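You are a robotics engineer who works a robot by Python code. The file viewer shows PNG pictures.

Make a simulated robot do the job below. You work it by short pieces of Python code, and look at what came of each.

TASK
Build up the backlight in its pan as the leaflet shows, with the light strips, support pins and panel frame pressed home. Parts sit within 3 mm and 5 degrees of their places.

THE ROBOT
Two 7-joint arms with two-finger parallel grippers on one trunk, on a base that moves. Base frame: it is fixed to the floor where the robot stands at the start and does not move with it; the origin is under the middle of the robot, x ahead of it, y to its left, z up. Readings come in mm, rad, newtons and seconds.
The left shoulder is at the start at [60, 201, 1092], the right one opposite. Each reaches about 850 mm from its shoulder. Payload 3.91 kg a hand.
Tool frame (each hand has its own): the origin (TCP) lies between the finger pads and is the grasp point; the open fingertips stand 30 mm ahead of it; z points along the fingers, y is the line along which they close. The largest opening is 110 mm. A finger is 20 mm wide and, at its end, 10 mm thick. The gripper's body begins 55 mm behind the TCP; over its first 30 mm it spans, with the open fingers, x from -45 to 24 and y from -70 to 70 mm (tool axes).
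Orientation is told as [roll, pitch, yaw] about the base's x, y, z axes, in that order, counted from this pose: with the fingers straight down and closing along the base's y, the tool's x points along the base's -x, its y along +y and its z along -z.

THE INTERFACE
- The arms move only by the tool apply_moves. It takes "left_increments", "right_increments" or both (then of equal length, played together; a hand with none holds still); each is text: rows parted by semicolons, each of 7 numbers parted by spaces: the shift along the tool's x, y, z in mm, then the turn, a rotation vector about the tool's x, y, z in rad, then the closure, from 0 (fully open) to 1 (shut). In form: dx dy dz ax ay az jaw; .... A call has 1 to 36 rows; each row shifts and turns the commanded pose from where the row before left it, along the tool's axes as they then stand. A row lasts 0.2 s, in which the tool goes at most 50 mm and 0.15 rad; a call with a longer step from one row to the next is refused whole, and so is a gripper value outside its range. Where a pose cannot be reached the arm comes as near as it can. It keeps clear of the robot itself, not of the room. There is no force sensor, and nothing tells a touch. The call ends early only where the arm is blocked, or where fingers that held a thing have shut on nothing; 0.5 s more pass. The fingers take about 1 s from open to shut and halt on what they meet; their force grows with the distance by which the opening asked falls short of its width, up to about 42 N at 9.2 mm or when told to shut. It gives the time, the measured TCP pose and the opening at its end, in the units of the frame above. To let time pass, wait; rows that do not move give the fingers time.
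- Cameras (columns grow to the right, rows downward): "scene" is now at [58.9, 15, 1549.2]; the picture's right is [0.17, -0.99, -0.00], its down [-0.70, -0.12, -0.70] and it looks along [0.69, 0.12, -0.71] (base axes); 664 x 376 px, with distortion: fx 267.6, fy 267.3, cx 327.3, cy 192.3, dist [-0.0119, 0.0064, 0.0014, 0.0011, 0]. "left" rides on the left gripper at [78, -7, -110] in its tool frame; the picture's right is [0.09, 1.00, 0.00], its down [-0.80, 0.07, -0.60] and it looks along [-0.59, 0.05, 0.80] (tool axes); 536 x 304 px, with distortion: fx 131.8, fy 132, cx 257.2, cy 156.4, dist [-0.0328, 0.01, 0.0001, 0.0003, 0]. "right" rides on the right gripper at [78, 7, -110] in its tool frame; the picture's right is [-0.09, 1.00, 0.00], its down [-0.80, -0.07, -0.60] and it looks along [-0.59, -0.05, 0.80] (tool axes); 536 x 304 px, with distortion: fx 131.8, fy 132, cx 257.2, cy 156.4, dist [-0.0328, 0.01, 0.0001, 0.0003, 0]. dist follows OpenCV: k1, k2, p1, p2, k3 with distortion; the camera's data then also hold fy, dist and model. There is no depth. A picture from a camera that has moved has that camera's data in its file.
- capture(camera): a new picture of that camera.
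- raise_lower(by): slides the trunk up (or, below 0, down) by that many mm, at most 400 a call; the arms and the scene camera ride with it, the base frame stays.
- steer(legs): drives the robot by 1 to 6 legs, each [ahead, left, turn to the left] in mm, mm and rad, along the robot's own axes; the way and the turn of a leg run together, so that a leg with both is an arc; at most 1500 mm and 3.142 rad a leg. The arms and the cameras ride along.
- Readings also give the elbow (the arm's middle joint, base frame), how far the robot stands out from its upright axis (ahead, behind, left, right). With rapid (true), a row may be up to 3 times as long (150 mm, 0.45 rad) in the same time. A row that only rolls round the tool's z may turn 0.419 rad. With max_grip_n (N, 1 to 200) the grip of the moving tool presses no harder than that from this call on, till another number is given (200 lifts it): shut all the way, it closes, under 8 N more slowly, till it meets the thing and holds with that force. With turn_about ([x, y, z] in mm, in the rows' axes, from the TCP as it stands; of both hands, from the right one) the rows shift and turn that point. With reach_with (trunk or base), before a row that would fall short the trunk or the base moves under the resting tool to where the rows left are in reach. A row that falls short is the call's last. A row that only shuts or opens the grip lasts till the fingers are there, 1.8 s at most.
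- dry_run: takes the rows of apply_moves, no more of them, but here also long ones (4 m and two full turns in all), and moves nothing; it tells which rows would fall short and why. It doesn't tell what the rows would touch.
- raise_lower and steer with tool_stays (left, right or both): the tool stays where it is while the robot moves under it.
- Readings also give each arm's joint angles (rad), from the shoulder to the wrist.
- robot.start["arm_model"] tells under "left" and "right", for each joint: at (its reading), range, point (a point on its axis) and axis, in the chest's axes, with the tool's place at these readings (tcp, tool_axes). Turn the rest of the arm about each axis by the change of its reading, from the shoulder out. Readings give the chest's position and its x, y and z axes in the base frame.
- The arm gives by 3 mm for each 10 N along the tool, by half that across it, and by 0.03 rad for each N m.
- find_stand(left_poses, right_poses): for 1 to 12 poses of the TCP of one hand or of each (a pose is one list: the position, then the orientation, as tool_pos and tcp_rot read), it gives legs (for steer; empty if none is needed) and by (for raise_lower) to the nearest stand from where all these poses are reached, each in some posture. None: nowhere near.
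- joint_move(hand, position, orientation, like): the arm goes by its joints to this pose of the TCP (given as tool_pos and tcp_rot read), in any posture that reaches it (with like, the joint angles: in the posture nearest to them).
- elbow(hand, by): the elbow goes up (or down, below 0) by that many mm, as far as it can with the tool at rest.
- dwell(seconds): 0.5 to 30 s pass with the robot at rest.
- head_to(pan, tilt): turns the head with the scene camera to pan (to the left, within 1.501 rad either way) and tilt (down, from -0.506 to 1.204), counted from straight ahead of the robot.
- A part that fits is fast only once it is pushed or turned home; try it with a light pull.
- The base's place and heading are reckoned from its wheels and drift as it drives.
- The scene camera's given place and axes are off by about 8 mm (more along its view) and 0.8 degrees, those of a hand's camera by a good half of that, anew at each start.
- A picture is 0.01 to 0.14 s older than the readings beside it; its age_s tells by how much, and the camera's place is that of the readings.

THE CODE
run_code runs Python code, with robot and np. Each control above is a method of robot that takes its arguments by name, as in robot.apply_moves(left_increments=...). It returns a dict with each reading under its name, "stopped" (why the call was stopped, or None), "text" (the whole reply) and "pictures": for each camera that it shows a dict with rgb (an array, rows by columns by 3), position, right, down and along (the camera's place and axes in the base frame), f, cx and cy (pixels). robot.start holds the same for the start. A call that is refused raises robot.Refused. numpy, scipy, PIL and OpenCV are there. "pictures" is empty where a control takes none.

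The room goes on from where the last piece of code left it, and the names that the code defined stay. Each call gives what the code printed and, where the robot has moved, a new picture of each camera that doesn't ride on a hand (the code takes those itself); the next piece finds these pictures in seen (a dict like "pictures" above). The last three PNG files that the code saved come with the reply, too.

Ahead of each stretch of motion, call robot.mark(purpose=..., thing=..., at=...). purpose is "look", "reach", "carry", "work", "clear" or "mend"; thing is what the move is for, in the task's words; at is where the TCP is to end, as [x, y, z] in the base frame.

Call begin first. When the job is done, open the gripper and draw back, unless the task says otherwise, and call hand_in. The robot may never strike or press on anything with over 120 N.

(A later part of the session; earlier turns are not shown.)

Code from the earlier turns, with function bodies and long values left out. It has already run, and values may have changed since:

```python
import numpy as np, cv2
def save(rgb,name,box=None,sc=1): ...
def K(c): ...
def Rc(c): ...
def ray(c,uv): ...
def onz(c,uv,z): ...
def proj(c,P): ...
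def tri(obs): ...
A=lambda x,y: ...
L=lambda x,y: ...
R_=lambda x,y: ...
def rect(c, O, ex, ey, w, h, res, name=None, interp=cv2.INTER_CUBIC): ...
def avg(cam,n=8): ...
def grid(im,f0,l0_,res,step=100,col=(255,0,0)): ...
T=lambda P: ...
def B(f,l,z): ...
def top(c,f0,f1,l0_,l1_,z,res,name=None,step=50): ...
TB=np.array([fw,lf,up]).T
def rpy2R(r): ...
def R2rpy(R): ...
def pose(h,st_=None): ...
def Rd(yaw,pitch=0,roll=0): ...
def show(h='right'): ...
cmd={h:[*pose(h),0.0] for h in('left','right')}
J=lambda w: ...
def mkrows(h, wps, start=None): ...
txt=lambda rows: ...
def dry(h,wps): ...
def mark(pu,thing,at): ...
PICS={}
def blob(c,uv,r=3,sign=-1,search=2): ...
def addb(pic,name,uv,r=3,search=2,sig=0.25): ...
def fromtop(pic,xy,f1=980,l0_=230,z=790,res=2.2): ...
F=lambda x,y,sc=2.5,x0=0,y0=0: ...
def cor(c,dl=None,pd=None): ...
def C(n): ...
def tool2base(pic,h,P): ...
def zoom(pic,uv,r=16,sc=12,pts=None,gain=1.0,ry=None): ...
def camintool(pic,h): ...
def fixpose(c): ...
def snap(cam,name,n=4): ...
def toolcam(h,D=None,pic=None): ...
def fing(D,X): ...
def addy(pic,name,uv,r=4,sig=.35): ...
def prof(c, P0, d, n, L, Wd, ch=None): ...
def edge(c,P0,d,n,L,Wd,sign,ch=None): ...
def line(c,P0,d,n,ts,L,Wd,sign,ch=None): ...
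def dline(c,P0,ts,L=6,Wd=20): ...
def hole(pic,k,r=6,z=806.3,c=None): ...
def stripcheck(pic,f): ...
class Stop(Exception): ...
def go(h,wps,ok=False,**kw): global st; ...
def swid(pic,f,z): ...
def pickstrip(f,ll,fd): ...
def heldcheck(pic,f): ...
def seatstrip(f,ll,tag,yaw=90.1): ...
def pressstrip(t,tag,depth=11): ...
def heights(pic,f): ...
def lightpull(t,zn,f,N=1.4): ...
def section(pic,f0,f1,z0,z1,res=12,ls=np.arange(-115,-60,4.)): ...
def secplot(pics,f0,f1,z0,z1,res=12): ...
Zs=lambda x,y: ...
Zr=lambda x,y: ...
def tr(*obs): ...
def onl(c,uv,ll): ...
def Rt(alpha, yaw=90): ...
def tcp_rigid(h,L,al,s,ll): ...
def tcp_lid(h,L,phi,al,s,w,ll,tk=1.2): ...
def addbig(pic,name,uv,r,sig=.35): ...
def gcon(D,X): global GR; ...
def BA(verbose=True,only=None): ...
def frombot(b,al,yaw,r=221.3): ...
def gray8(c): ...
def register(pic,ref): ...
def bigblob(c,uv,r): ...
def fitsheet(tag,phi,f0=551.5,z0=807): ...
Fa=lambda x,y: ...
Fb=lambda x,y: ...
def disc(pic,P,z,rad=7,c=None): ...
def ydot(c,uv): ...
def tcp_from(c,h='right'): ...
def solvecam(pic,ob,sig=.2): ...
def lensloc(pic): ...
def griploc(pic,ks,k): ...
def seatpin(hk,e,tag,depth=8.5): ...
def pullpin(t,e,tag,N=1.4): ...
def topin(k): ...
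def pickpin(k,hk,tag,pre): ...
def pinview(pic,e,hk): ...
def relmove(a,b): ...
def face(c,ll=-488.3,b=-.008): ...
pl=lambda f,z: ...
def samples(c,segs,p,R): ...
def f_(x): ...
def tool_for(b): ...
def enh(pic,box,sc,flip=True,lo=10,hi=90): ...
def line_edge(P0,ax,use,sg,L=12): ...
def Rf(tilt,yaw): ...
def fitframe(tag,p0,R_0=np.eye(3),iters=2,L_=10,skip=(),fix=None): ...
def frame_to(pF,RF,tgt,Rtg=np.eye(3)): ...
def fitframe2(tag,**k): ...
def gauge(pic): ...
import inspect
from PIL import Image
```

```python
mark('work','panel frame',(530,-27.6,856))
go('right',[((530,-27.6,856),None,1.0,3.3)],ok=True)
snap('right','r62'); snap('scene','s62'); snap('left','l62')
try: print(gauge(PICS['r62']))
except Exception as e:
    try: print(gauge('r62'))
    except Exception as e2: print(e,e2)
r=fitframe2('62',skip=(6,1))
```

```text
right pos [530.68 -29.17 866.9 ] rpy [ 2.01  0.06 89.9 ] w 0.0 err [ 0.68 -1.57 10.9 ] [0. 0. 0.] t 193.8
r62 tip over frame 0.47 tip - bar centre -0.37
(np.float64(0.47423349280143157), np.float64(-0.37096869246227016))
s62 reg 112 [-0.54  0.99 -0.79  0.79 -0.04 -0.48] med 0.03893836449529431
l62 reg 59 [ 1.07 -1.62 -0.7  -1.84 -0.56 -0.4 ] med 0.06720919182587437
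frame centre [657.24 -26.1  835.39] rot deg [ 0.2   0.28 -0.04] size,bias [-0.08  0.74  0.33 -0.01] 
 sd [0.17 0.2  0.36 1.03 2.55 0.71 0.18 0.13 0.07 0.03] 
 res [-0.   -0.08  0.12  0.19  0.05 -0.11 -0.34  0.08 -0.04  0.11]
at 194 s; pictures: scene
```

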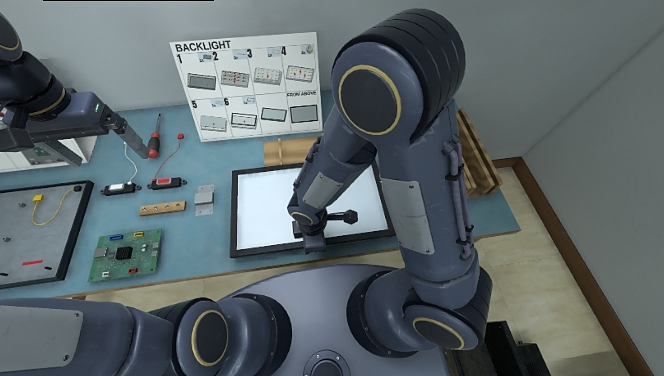

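```python
print([k for k in PICS if k[1:].isdigit() and int(k[1:])>=52])
for t in range(53,63):
    t=str(t)
    if 'r'+t in PICS:
        P=PICS['r'+t]; print('r'+t, np.round(P['position'],1), {k:P[k] for k in P if k not in ('rgb','position','right','down','along','f','cx','cy','fy','dist','model')})
    if 's'+t in PICS and 'l'+t in PICS:
        print('---',t)
        try: fitframe2(t,skip=(6,1))
        except Exception as e: print(e)
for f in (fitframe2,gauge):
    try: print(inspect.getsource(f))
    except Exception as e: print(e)
```

```text
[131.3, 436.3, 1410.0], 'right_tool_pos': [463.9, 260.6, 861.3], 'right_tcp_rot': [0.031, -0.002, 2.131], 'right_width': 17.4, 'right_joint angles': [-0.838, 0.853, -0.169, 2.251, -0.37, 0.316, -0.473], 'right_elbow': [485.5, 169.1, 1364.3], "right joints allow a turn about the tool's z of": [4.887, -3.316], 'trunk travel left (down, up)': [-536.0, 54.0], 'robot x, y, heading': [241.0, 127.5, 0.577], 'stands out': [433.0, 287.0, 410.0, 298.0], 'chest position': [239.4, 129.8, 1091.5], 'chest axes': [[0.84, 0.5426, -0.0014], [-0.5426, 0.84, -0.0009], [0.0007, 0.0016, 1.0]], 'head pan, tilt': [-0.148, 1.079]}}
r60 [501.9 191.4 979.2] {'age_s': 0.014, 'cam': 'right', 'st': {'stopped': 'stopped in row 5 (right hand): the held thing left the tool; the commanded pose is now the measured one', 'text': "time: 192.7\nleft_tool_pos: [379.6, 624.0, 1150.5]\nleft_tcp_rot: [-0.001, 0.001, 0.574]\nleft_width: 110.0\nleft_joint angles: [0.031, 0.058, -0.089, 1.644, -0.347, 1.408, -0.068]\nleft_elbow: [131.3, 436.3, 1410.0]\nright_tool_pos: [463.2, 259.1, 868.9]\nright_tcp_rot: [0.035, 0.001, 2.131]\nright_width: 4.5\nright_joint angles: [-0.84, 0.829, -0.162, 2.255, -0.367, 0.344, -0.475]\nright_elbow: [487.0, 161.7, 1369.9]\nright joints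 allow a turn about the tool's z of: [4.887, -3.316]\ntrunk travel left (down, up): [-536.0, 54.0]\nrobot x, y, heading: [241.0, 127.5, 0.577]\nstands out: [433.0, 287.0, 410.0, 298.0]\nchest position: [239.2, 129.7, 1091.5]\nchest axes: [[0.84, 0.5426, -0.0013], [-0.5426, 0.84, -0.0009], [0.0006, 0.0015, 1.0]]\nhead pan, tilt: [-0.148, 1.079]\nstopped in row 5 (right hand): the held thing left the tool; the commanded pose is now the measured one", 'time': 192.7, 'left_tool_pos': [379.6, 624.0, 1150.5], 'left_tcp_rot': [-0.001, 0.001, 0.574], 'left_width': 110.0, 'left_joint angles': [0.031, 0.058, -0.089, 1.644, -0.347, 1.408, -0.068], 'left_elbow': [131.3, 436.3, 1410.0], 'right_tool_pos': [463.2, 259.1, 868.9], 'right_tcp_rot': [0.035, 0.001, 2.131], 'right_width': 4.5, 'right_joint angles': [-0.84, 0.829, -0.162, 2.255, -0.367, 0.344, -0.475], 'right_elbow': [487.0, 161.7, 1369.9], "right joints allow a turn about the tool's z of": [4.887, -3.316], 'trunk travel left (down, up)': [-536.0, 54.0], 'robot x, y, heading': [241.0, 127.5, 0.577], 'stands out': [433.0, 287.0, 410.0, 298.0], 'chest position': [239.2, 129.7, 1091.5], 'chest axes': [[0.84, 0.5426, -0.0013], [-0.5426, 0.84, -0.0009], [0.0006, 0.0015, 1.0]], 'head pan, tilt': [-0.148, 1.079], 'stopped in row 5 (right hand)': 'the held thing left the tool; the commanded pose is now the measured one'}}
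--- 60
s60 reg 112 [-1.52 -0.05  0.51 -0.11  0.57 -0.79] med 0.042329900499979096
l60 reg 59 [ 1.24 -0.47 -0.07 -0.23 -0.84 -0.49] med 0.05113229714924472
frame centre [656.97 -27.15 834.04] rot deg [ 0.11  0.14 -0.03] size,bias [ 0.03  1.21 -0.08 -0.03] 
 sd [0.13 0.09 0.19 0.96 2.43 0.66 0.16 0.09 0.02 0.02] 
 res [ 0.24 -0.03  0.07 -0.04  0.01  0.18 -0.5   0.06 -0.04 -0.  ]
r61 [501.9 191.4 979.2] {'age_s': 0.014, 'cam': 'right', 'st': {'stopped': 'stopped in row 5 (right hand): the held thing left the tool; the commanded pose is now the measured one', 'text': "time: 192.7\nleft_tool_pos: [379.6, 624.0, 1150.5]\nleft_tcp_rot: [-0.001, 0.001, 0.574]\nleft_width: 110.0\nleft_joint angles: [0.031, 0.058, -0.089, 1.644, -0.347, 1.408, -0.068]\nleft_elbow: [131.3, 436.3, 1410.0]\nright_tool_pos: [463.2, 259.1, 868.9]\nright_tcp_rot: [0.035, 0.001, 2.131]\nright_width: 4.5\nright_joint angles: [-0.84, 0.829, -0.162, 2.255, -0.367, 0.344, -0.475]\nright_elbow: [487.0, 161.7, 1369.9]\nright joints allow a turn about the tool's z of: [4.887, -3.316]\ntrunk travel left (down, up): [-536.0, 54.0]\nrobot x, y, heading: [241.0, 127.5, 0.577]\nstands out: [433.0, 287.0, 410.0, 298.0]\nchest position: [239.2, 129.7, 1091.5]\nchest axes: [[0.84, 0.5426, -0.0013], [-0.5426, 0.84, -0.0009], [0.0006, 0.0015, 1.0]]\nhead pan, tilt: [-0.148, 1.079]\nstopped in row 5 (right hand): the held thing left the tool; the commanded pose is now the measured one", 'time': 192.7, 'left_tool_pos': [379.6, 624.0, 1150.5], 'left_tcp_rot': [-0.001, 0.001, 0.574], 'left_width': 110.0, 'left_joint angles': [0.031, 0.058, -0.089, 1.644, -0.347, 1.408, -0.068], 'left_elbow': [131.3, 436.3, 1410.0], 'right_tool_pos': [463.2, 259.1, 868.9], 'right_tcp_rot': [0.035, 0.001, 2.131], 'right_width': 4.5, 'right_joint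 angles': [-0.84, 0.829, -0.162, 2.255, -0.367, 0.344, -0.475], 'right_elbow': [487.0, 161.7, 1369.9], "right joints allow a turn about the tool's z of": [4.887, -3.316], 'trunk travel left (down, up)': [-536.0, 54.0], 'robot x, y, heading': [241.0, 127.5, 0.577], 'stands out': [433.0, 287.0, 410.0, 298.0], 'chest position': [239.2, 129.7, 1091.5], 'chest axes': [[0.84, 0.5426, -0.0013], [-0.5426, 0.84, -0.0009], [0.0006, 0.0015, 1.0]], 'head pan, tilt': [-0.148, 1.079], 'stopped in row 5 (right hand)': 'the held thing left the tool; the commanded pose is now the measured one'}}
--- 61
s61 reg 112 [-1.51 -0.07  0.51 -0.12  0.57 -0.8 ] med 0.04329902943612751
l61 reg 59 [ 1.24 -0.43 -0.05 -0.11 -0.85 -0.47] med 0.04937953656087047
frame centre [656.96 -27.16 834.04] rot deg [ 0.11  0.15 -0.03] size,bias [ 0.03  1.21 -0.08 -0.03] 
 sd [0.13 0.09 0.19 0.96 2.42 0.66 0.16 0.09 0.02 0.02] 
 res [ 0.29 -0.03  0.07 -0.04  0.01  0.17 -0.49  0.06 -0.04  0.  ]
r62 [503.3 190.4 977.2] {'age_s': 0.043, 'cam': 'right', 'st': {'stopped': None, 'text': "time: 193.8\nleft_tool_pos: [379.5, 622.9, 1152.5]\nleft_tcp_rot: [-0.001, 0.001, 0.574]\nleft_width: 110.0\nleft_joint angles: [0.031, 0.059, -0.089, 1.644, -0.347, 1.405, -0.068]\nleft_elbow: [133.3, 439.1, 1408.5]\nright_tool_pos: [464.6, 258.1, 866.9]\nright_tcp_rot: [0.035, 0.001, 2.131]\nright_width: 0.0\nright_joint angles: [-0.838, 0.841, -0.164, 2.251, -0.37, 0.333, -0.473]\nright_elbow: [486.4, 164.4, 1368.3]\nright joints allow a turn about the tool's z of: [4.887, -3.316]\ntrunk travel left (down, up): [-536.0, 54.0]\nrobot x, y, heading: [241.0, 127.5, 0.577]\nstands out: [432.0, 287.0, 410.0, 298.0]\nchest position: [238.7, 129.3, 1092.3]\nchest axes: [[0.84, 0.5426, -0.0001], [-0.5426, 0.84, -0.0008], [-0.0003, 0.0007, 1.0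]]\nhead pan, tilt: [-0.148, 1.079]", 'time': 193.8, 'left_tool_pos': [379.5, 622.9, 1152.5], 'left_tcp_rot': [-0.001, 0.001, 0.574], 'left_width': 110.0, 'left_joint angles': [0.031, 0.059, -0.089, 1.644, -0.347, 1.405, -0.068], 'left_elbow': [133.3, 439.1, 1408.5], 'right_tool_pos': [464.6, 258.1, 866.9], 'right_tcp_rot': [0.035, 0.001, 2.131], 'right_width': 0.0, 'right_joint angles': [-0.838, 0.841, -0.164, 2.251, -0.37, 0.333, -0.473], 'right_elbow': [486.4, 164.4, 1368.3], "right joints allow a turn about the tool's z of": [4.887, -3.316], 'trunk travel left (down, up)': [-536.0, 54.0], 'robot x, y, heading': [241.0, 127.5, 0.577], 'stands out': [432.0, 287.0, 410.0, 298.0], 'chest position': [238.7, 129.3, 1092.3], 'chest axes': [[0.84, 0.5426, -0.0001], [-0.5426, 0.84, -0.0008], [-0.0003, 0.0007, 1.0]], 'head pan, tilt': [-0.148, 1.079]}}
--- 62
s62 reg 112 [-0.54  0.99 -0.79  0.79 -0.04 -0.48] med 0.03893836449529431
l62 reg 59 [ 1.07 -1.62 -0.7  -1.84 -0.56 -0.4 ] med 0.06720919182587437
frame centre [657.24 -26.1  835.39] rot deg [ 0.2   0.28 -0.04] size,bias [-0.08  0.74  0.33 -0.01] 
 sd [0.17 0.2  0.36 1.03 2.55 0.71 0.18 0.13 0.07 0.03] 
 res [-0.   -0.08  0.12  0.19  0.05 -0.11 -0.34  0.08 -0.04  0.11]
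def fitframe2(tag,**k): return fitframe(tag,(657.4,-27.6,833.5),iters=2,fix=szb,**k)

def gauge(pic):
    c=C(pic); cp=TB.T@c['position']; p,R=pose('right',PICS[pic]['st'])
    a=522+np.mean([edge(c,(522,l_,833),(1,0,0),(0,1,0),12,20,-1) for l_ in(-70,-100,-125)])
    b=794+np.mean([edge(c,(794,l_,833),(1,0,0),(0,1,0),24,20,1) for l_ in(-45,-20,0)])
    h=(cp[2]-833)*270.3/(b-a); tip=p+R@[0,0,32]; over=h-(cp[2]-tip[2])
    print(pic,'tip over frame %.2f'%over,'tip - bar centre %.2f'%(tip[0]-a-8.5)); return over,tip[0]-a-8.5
at 194 s; pictures: none, as the robot has not moved
```

```python
for t in range(52,63):
    t=str(t)
    if 'r'+t in PICS:
        S=PICS['r'+t]['st']; p,R=pose('right',S); print('r'+t, p, 'w',S['right_width'],'t',S['time'],'chest',S['chest position'],S['chest axes'][2])
        if int(t)>=56:
            try: gauge('r'+t)
            except Exception as e: print(e)
import io,contextlib
for t in range(52,63):
    t=str(t)
    if 's'+t in PICS and 'l'+t in PICS:
        b=io.StringIO()
        try:
            with contextlib.redirect_stdout(b): fitframe2(t,skip=(6,1))
        except Exception as e: print(e)
        print(t,[x for x in b.getvalue().split('\n') if 'centre' in x or 'res' in x])
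```

```text
r52 [785.37 -28.02 875.3 ] w 16.4 t 178.9 chest [238.9, 128.6, 1091.6] [0.0012, 0.0018, 1.0]
r53 [786.43 -29.51 867.8 ] w 16.4 t 180.1 chest [238.9, 128.6, 1091.6] [0.0012, 0.0018, 1.0]
r54 [784.83 -29.81 862.  ] w 16.4 t 181.1 chest [238.8, 128.6, 1091.6] [0.0011, 0.0017, 1.0]
r55 [783.04 -30.21 865.9 ] w 0.0 t 184.1 chest [238.3, 128.1, 1092.4] [-0.0003, 0.0005, 1.0]
r56 [534.09 -26.95 867.2 ] w 0.0 t 187.5 chest [238.1, 128.2, 1092.6] [-0.0004, 0.0006, 1.0]
r56 tip over frame -0.72 tip - bar centre 1.48
r57 [531.49 -27.32 874.1 ] w 25.0 t 189.0 chest [239.4, 129.8, 1091.5] [0.0007, 0.0015, 1.0]
r57 tip over frame 6.79 tip - bar centre 1.86
r58 [531.21 -27.38 864.4 ] w 25.0 t 189.9 chest [239.2, 129.7, 1091.6] [0.0006, 0.0015, 1.0]
r58 tip over frame -4.86 tip - bar centre -0.05
r59 [531.42 -26.69 861.3 ] w 17.4 t 190.8 chest [239.4, 129.8, 1091.5] [0.0007, 0.0016, 1.0]
r59 tip over frame -4.84 tip - bar centre 0.80
r60 [530.02 -27.58 868.9 ] w 4.5 t 192.7 chest [239.2, 129.7, 1091.5] [0.0006, 0.0015, 1.0]
r60 tip over frame 2.91 tip - bar centre 0.04
r61 [530.02 -27.58 868.9 ] w 4.5 t 192.7 chest [239.2, 129.7, 1091.5] [0.0006, 0.0015, 1.0]
r61 tip over frame 2.91 tip - bar centre 0.04
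r62 [530.68 -29.17 866.9 ] w 0.0 t 193.8 chest [238.7, 129.3, 1092.3] [-0.0003, 0.0007, 1.0]
r62 tip over frame 0.47 tip - bar centre -0.37
52 ['frame centre [659.53 -30.17 837.17] rot deg [ 2.38  2.61 -0.01] size,bias [ 1.88  3.73 -0.11 -0.07] ', ' res [ 0.23 -0.71  0.02 -0.02  0.02 -0.07  0.    0.18  0.6  -0.76]']
53 ['frame centre [657.56 -27.8  840.45] rot deg [-0.02  0.24 -0.02] size,bias [ 0.22  1.15 -0.08 -0.03] ', ' res [-0.02 -0.03  0.01  0.03  0.05 -0.06 -0.02  0.02  0.02  0.06]']
54 ['frame centre [657.35 -27.6  834.99] rot deg [-0.01  0.53 -0.04] size,bias [ 0.36  1.08 -0.1  -0.01] ', ' res [-0.06 -0.04  0.02  0.03  0.07 -0.06 -0.02  0.03  0.05  0.12]']
55 ['frame centre [657.29 -27.4  834.63] rot deg [ 0.03  0.8  -0.07] size,bias [ 0.42  1.09 -0.09 -0.02] ', ' res [-0.03 -0.04  0.02  0.02  0.06 -0.07 -0.01  0.03  0.05  0.08]']
56 ['frame centre [657.35 -27.19 833.59] rot deg [ 0.09  0.01 -0.06] size,bias [ 0.16  1.23 -0.09  0.  ] ', ' res [ 0.03 -0.03  0.06  0.01  0.04  0.44 -0.01  0.04  0.01  0.05]']
57 ['frame centre [657.09 -27.16 834.18] rot deg [ 0.05  0.27 -0.1 ] size,bias [ 0.17  1.1  -0.09 -0.03] ', ' res [ 0.26 -0.05  0.04 -0.01  0.03 -0.03 -0.59  0.05 -0.    0.  ]']
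60 ['frame centre [656.97 -27.15 834.04] rot deg [ 0.11  0.14 -0.03] size,bias [ 0.03  1.21 -0.08 -0.03] ', ' res [ 0.24 -0.03  0.07 -0.04  0.01  0.18 -0.5   0.06 -0.04 -0.  ]']
61 ['frame centre [656.96 -27.16 834.04] rot deg [ 0.11  0.15 -0.03] size,bias [ 0.03  1.21 -0.08 -0.03] ', ' res [ 0.29 -0.03  0.07 -0.04  0.01  0.17 -0.49  0.06 -0.04  0.  ]']
62 ['frame centre [657.24 -26.1  835.39] rot deg [ 0.2   0.28 -0.04] size,bias [-0.08  0.74  0.33 -0.01] ', ' res [-0.   -0.08  0.12  0.19  0.05 -0.11 -0.34  0.08 -0.04  0.11]']
at 194 s; pictures: none, as the robot has not moved
```

```python
W=[((530,-27.6,880),None,1.0,12),((545,-50,960),None,0.6,40),((620,-330,1100),Rd(45),0.0,45)]
try:
    d=dry('right',W); print(d if not isinstance(d,dict) else d['text'][:400])
except Exception as e: print('dry',e)
```

```text
13 every row is in reach
None
at 194 s; pictures: scene
```

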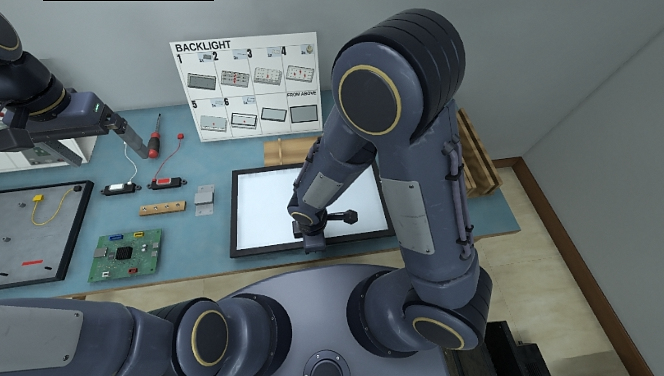

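```python
mark('clear','panel frame',(620,-330,1100))
go('right',W,max_grip_n=200)
import time; time.sleep(1.0)
snap('scene','s63'); snap('left','l63'); snap('right','r63')
r=fitframe2('63',skip=(6,1))
for n in ('s63','r63','l63'):
    a=PICS[n]['rgb']; a=np.clip(a,0,255).astype(np.uint8)
    Image.fromarray(a).resize((a.shape[1]*2,a.shape[0]*2),Image.BICUBIC).save(n+'.png')
```

```text
right pos [ 619.26 -328.76 1100.  ] rpy [-0.06  0.06 44.92] w 109.9 err [-0.74  1.24  0.  ] [-0.08  0.   -0.08] t 197.6
s63 reg 112 [-0.17  0.   -0.01 -0.25  0.2  -0.13] med 0.02248115824425412
l63 reg 58 [-0.07 -0.08 -0.22 -0.02  0.09  0.08] med 0.0298171386194781
frame centre [657.08 -27.38 833.75] rot deg [ 0.05  0.11 -0.07] size,bias [ 0.33  1.29 -0.1  -0.02] 
 sd [0.11 0.08 0.17 0.75 1.6  0.42 0.1  0.08 0.02 0.02] 
 res [-0.02 -0.03  0.01 -0.    0.05 -0.04 -0.01  0.02  0.03  0.03]
at 198 s; pictures: scene, s63.png, r63.png, l63.png
```

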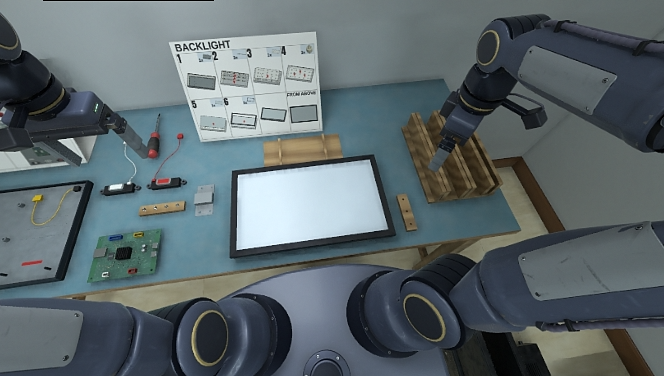

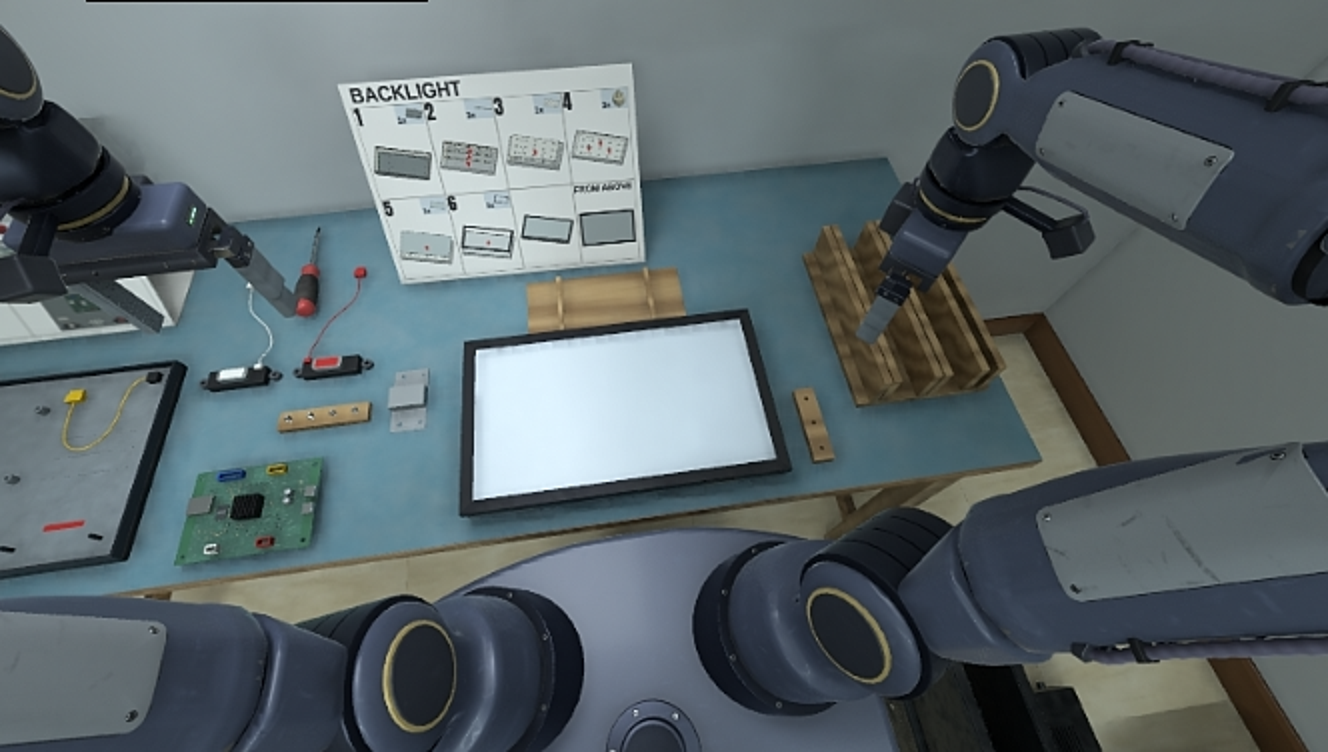

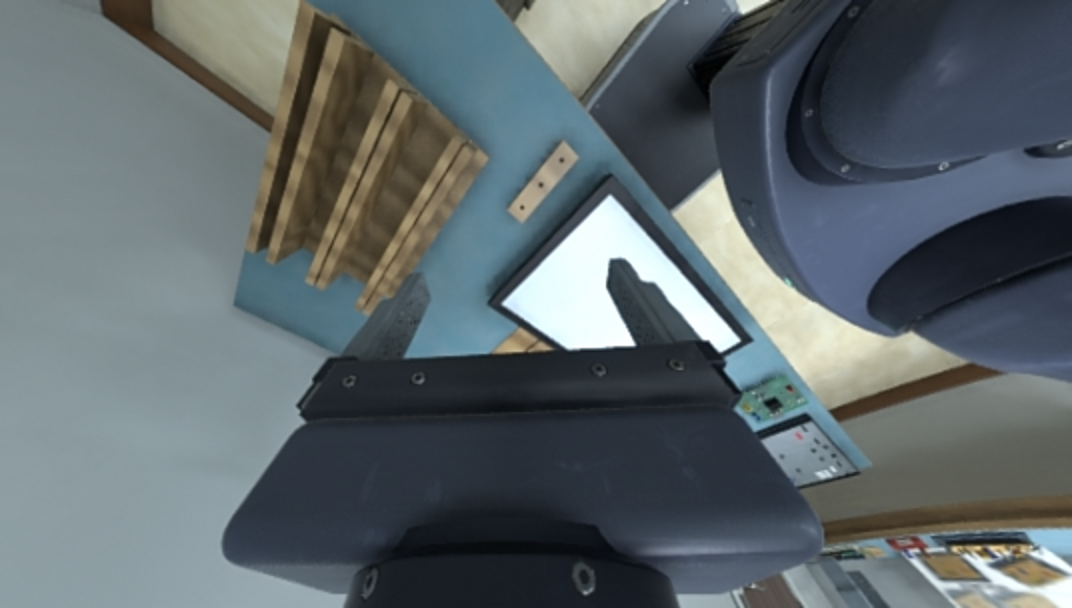

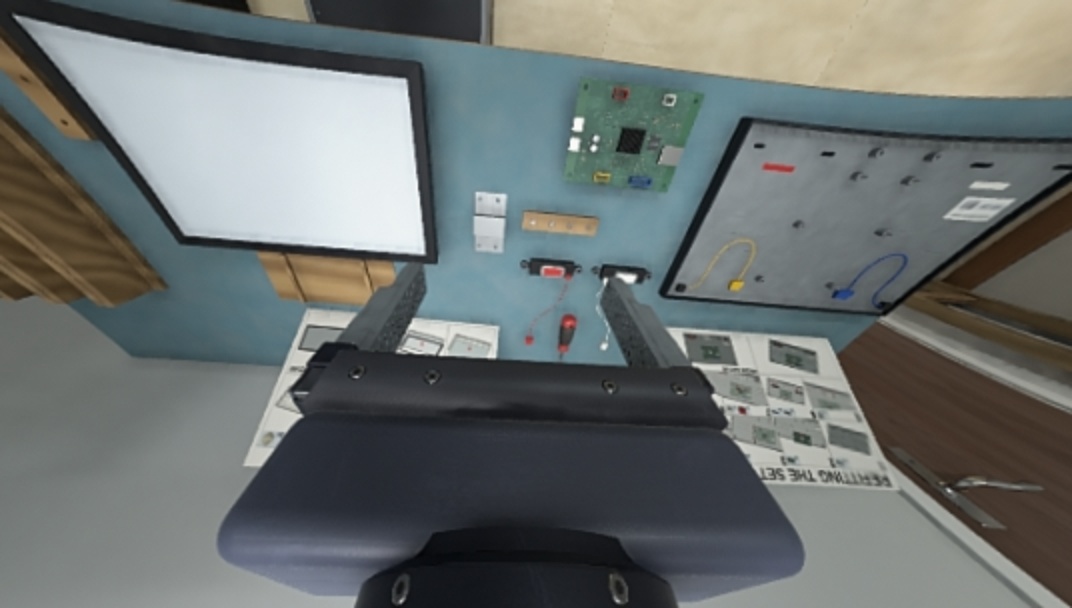

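```python
a=np.clip(PICS['s2']['rgb'],0,255).astype(np.uint8); b=np.clip(PICS['s63']['rgb'],0,255).astype(np.uint8)
im=np.vstack([a[20:310,0:540],b[20:310,0:540]])
Image.fromarray(im).resize((im.shape[1]*2,im.shape[0]*2),Image.BICUBIC).save('cmp_s.png')
a=np.clip(PICS['l1']['rgb'],0,255).astype(np.uint8); b=np.clip(PICS['l63']['rgb'],0,255).astype(np.uint8)
im=np.vstack([a[:260],b[:260]])
Image.fromarray(im).resize((im.shape[1]*2,im.shape[0]*2),Image.BICUBIC).save('cmp_l.png')
g=lambda x:(255*(np.clip(x,0,255)/255)**0.55).astype(np.uint8)
im=np.vstack([g(PICS['s2']['rgb'][145:270,220:410]),g(PICS['s63']['rgb'][145:270,220:410])])
Image.fromarray(im).resize((im.shape[1]*6,im.shape[0]*6),Image.BICUBIC).save('cmp_z.png')
```

```text
at 198 s; pictures: cmp_s.png, cmp_l.png, cmp_z.png
```

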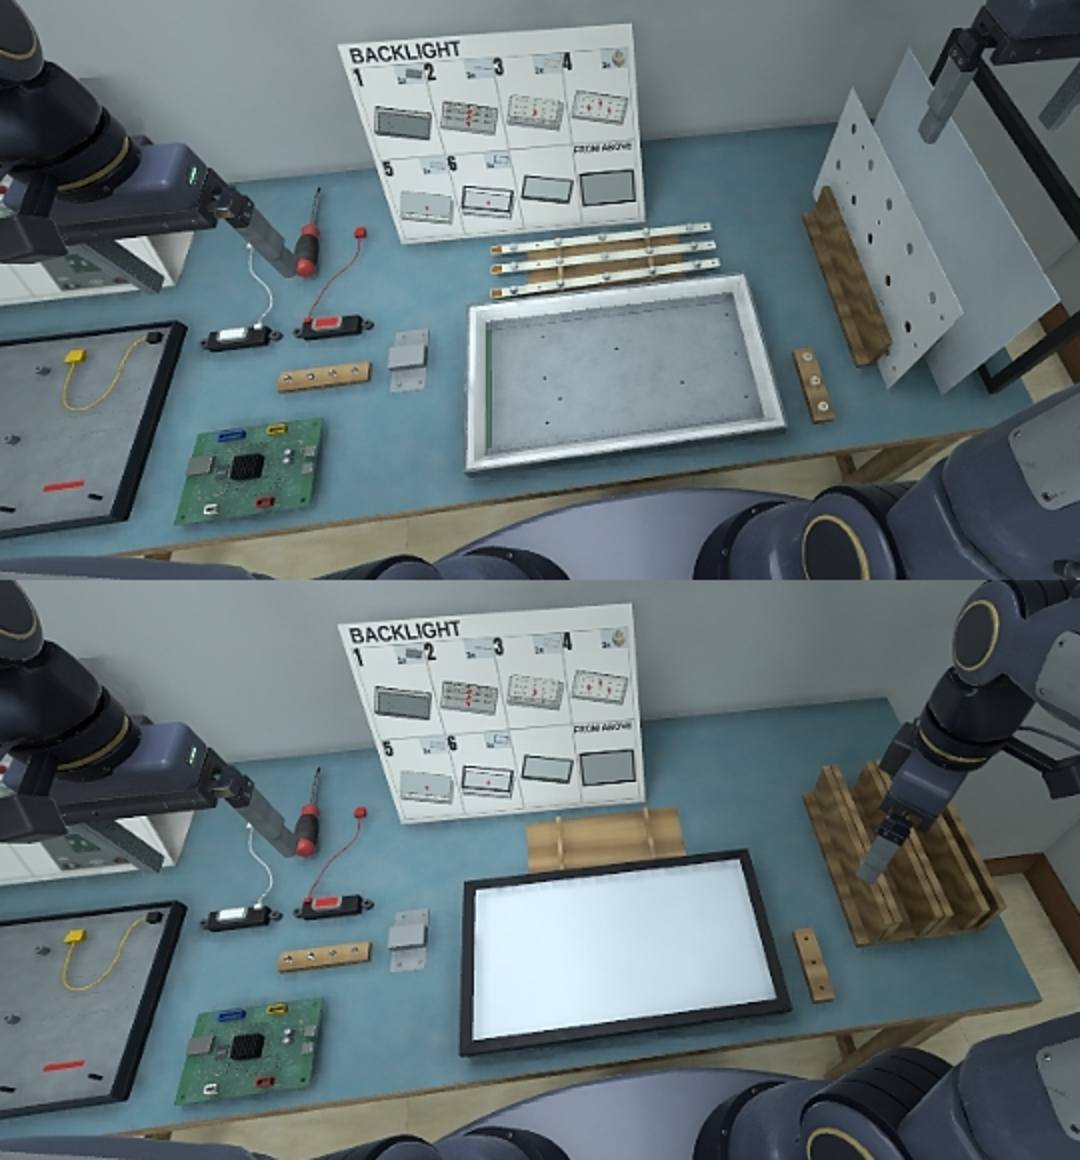

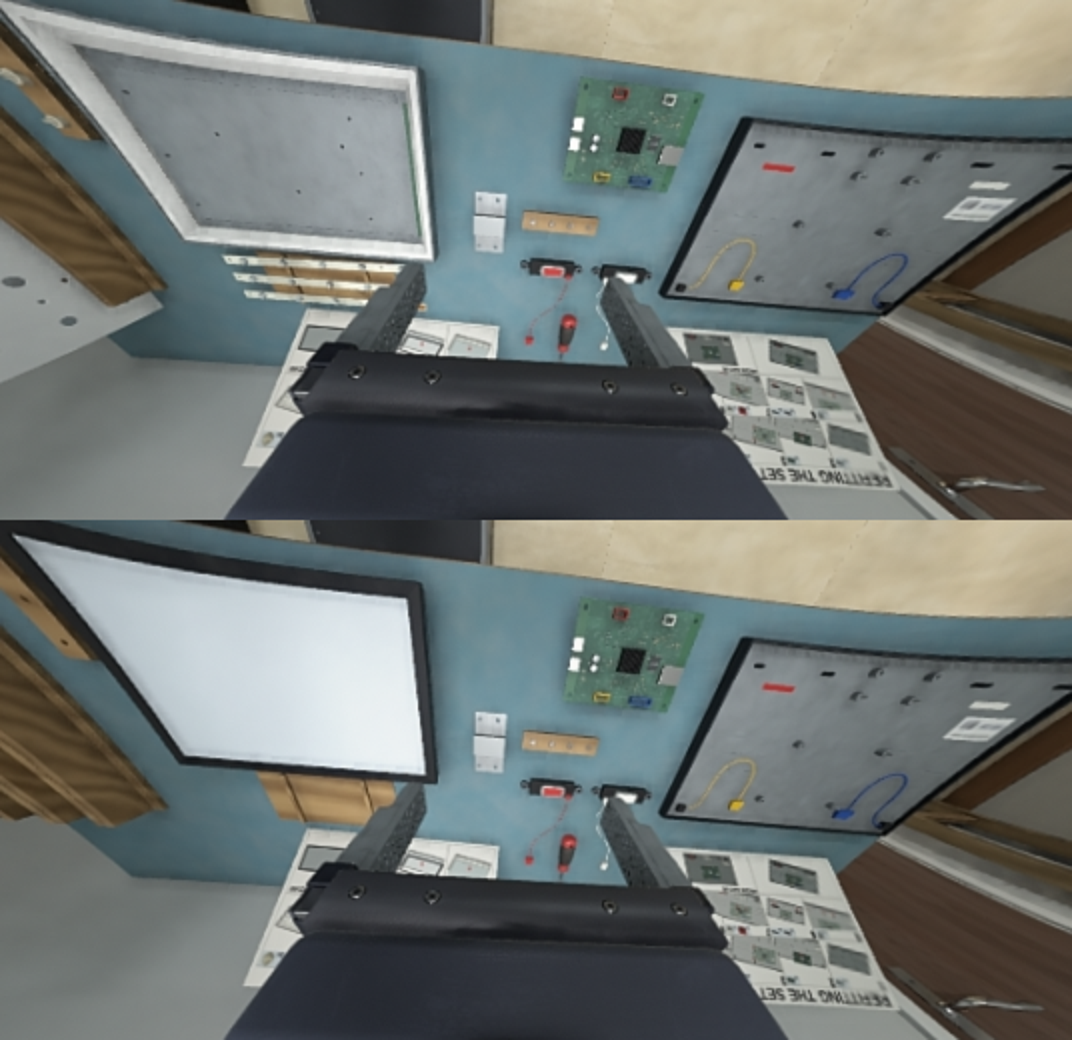

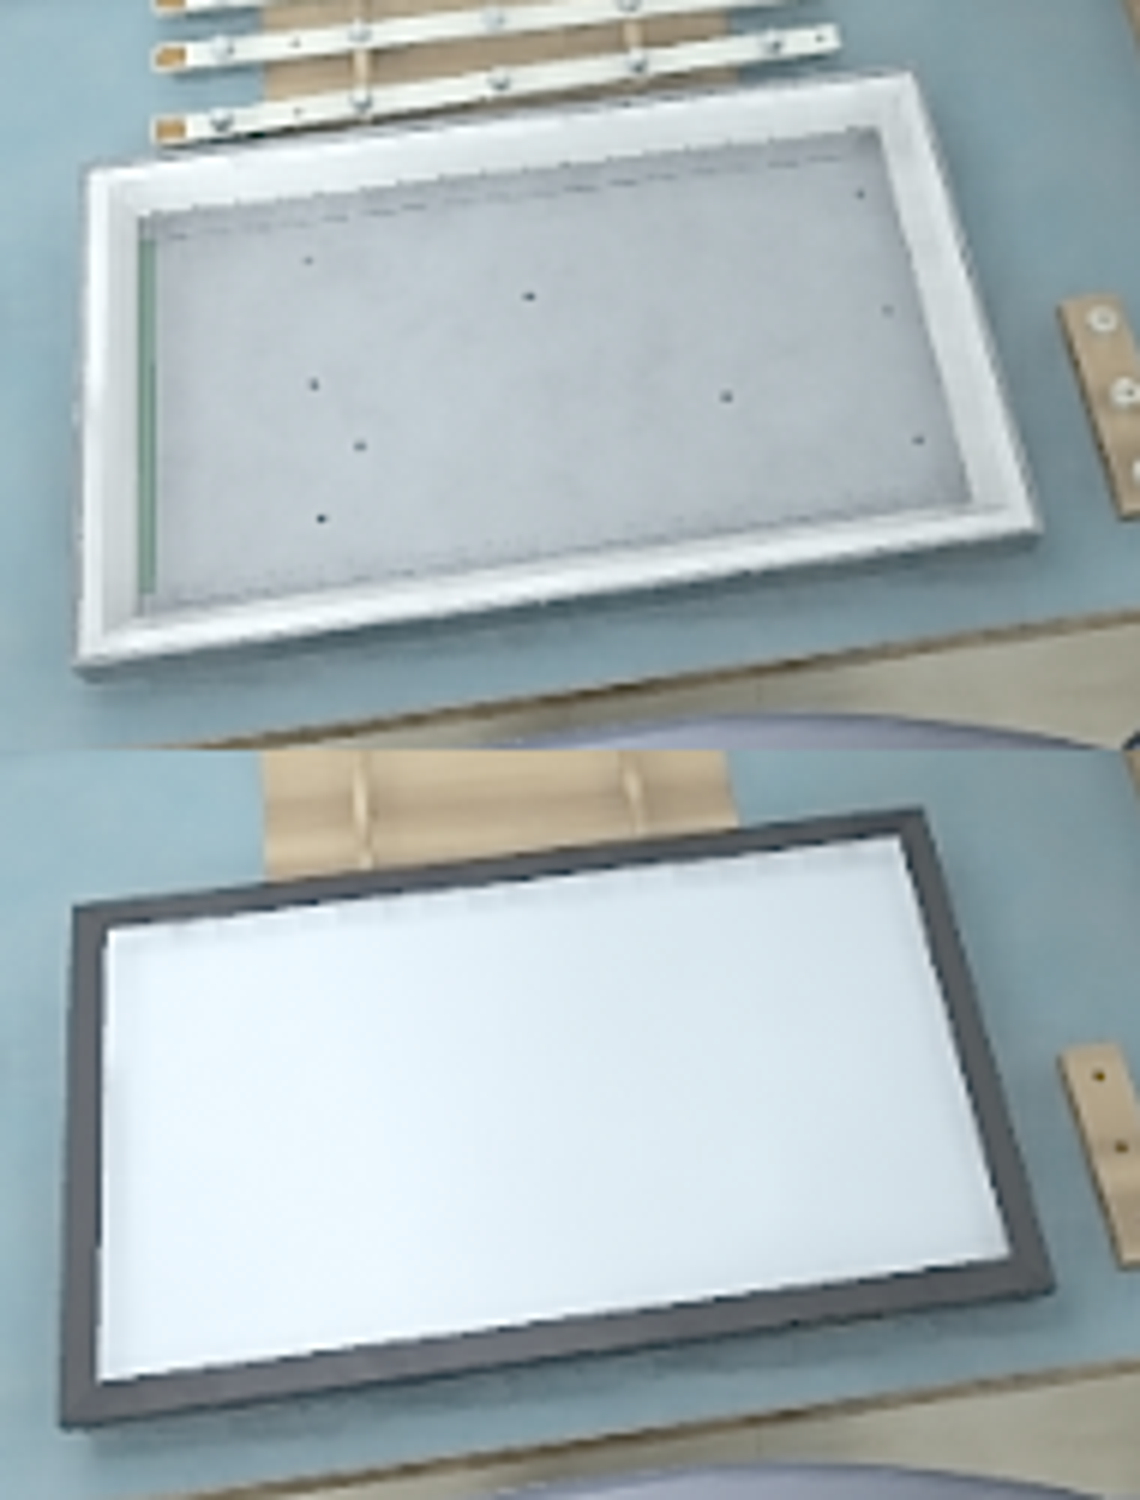

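Request:
hand_in()

```text
Handed in.
```

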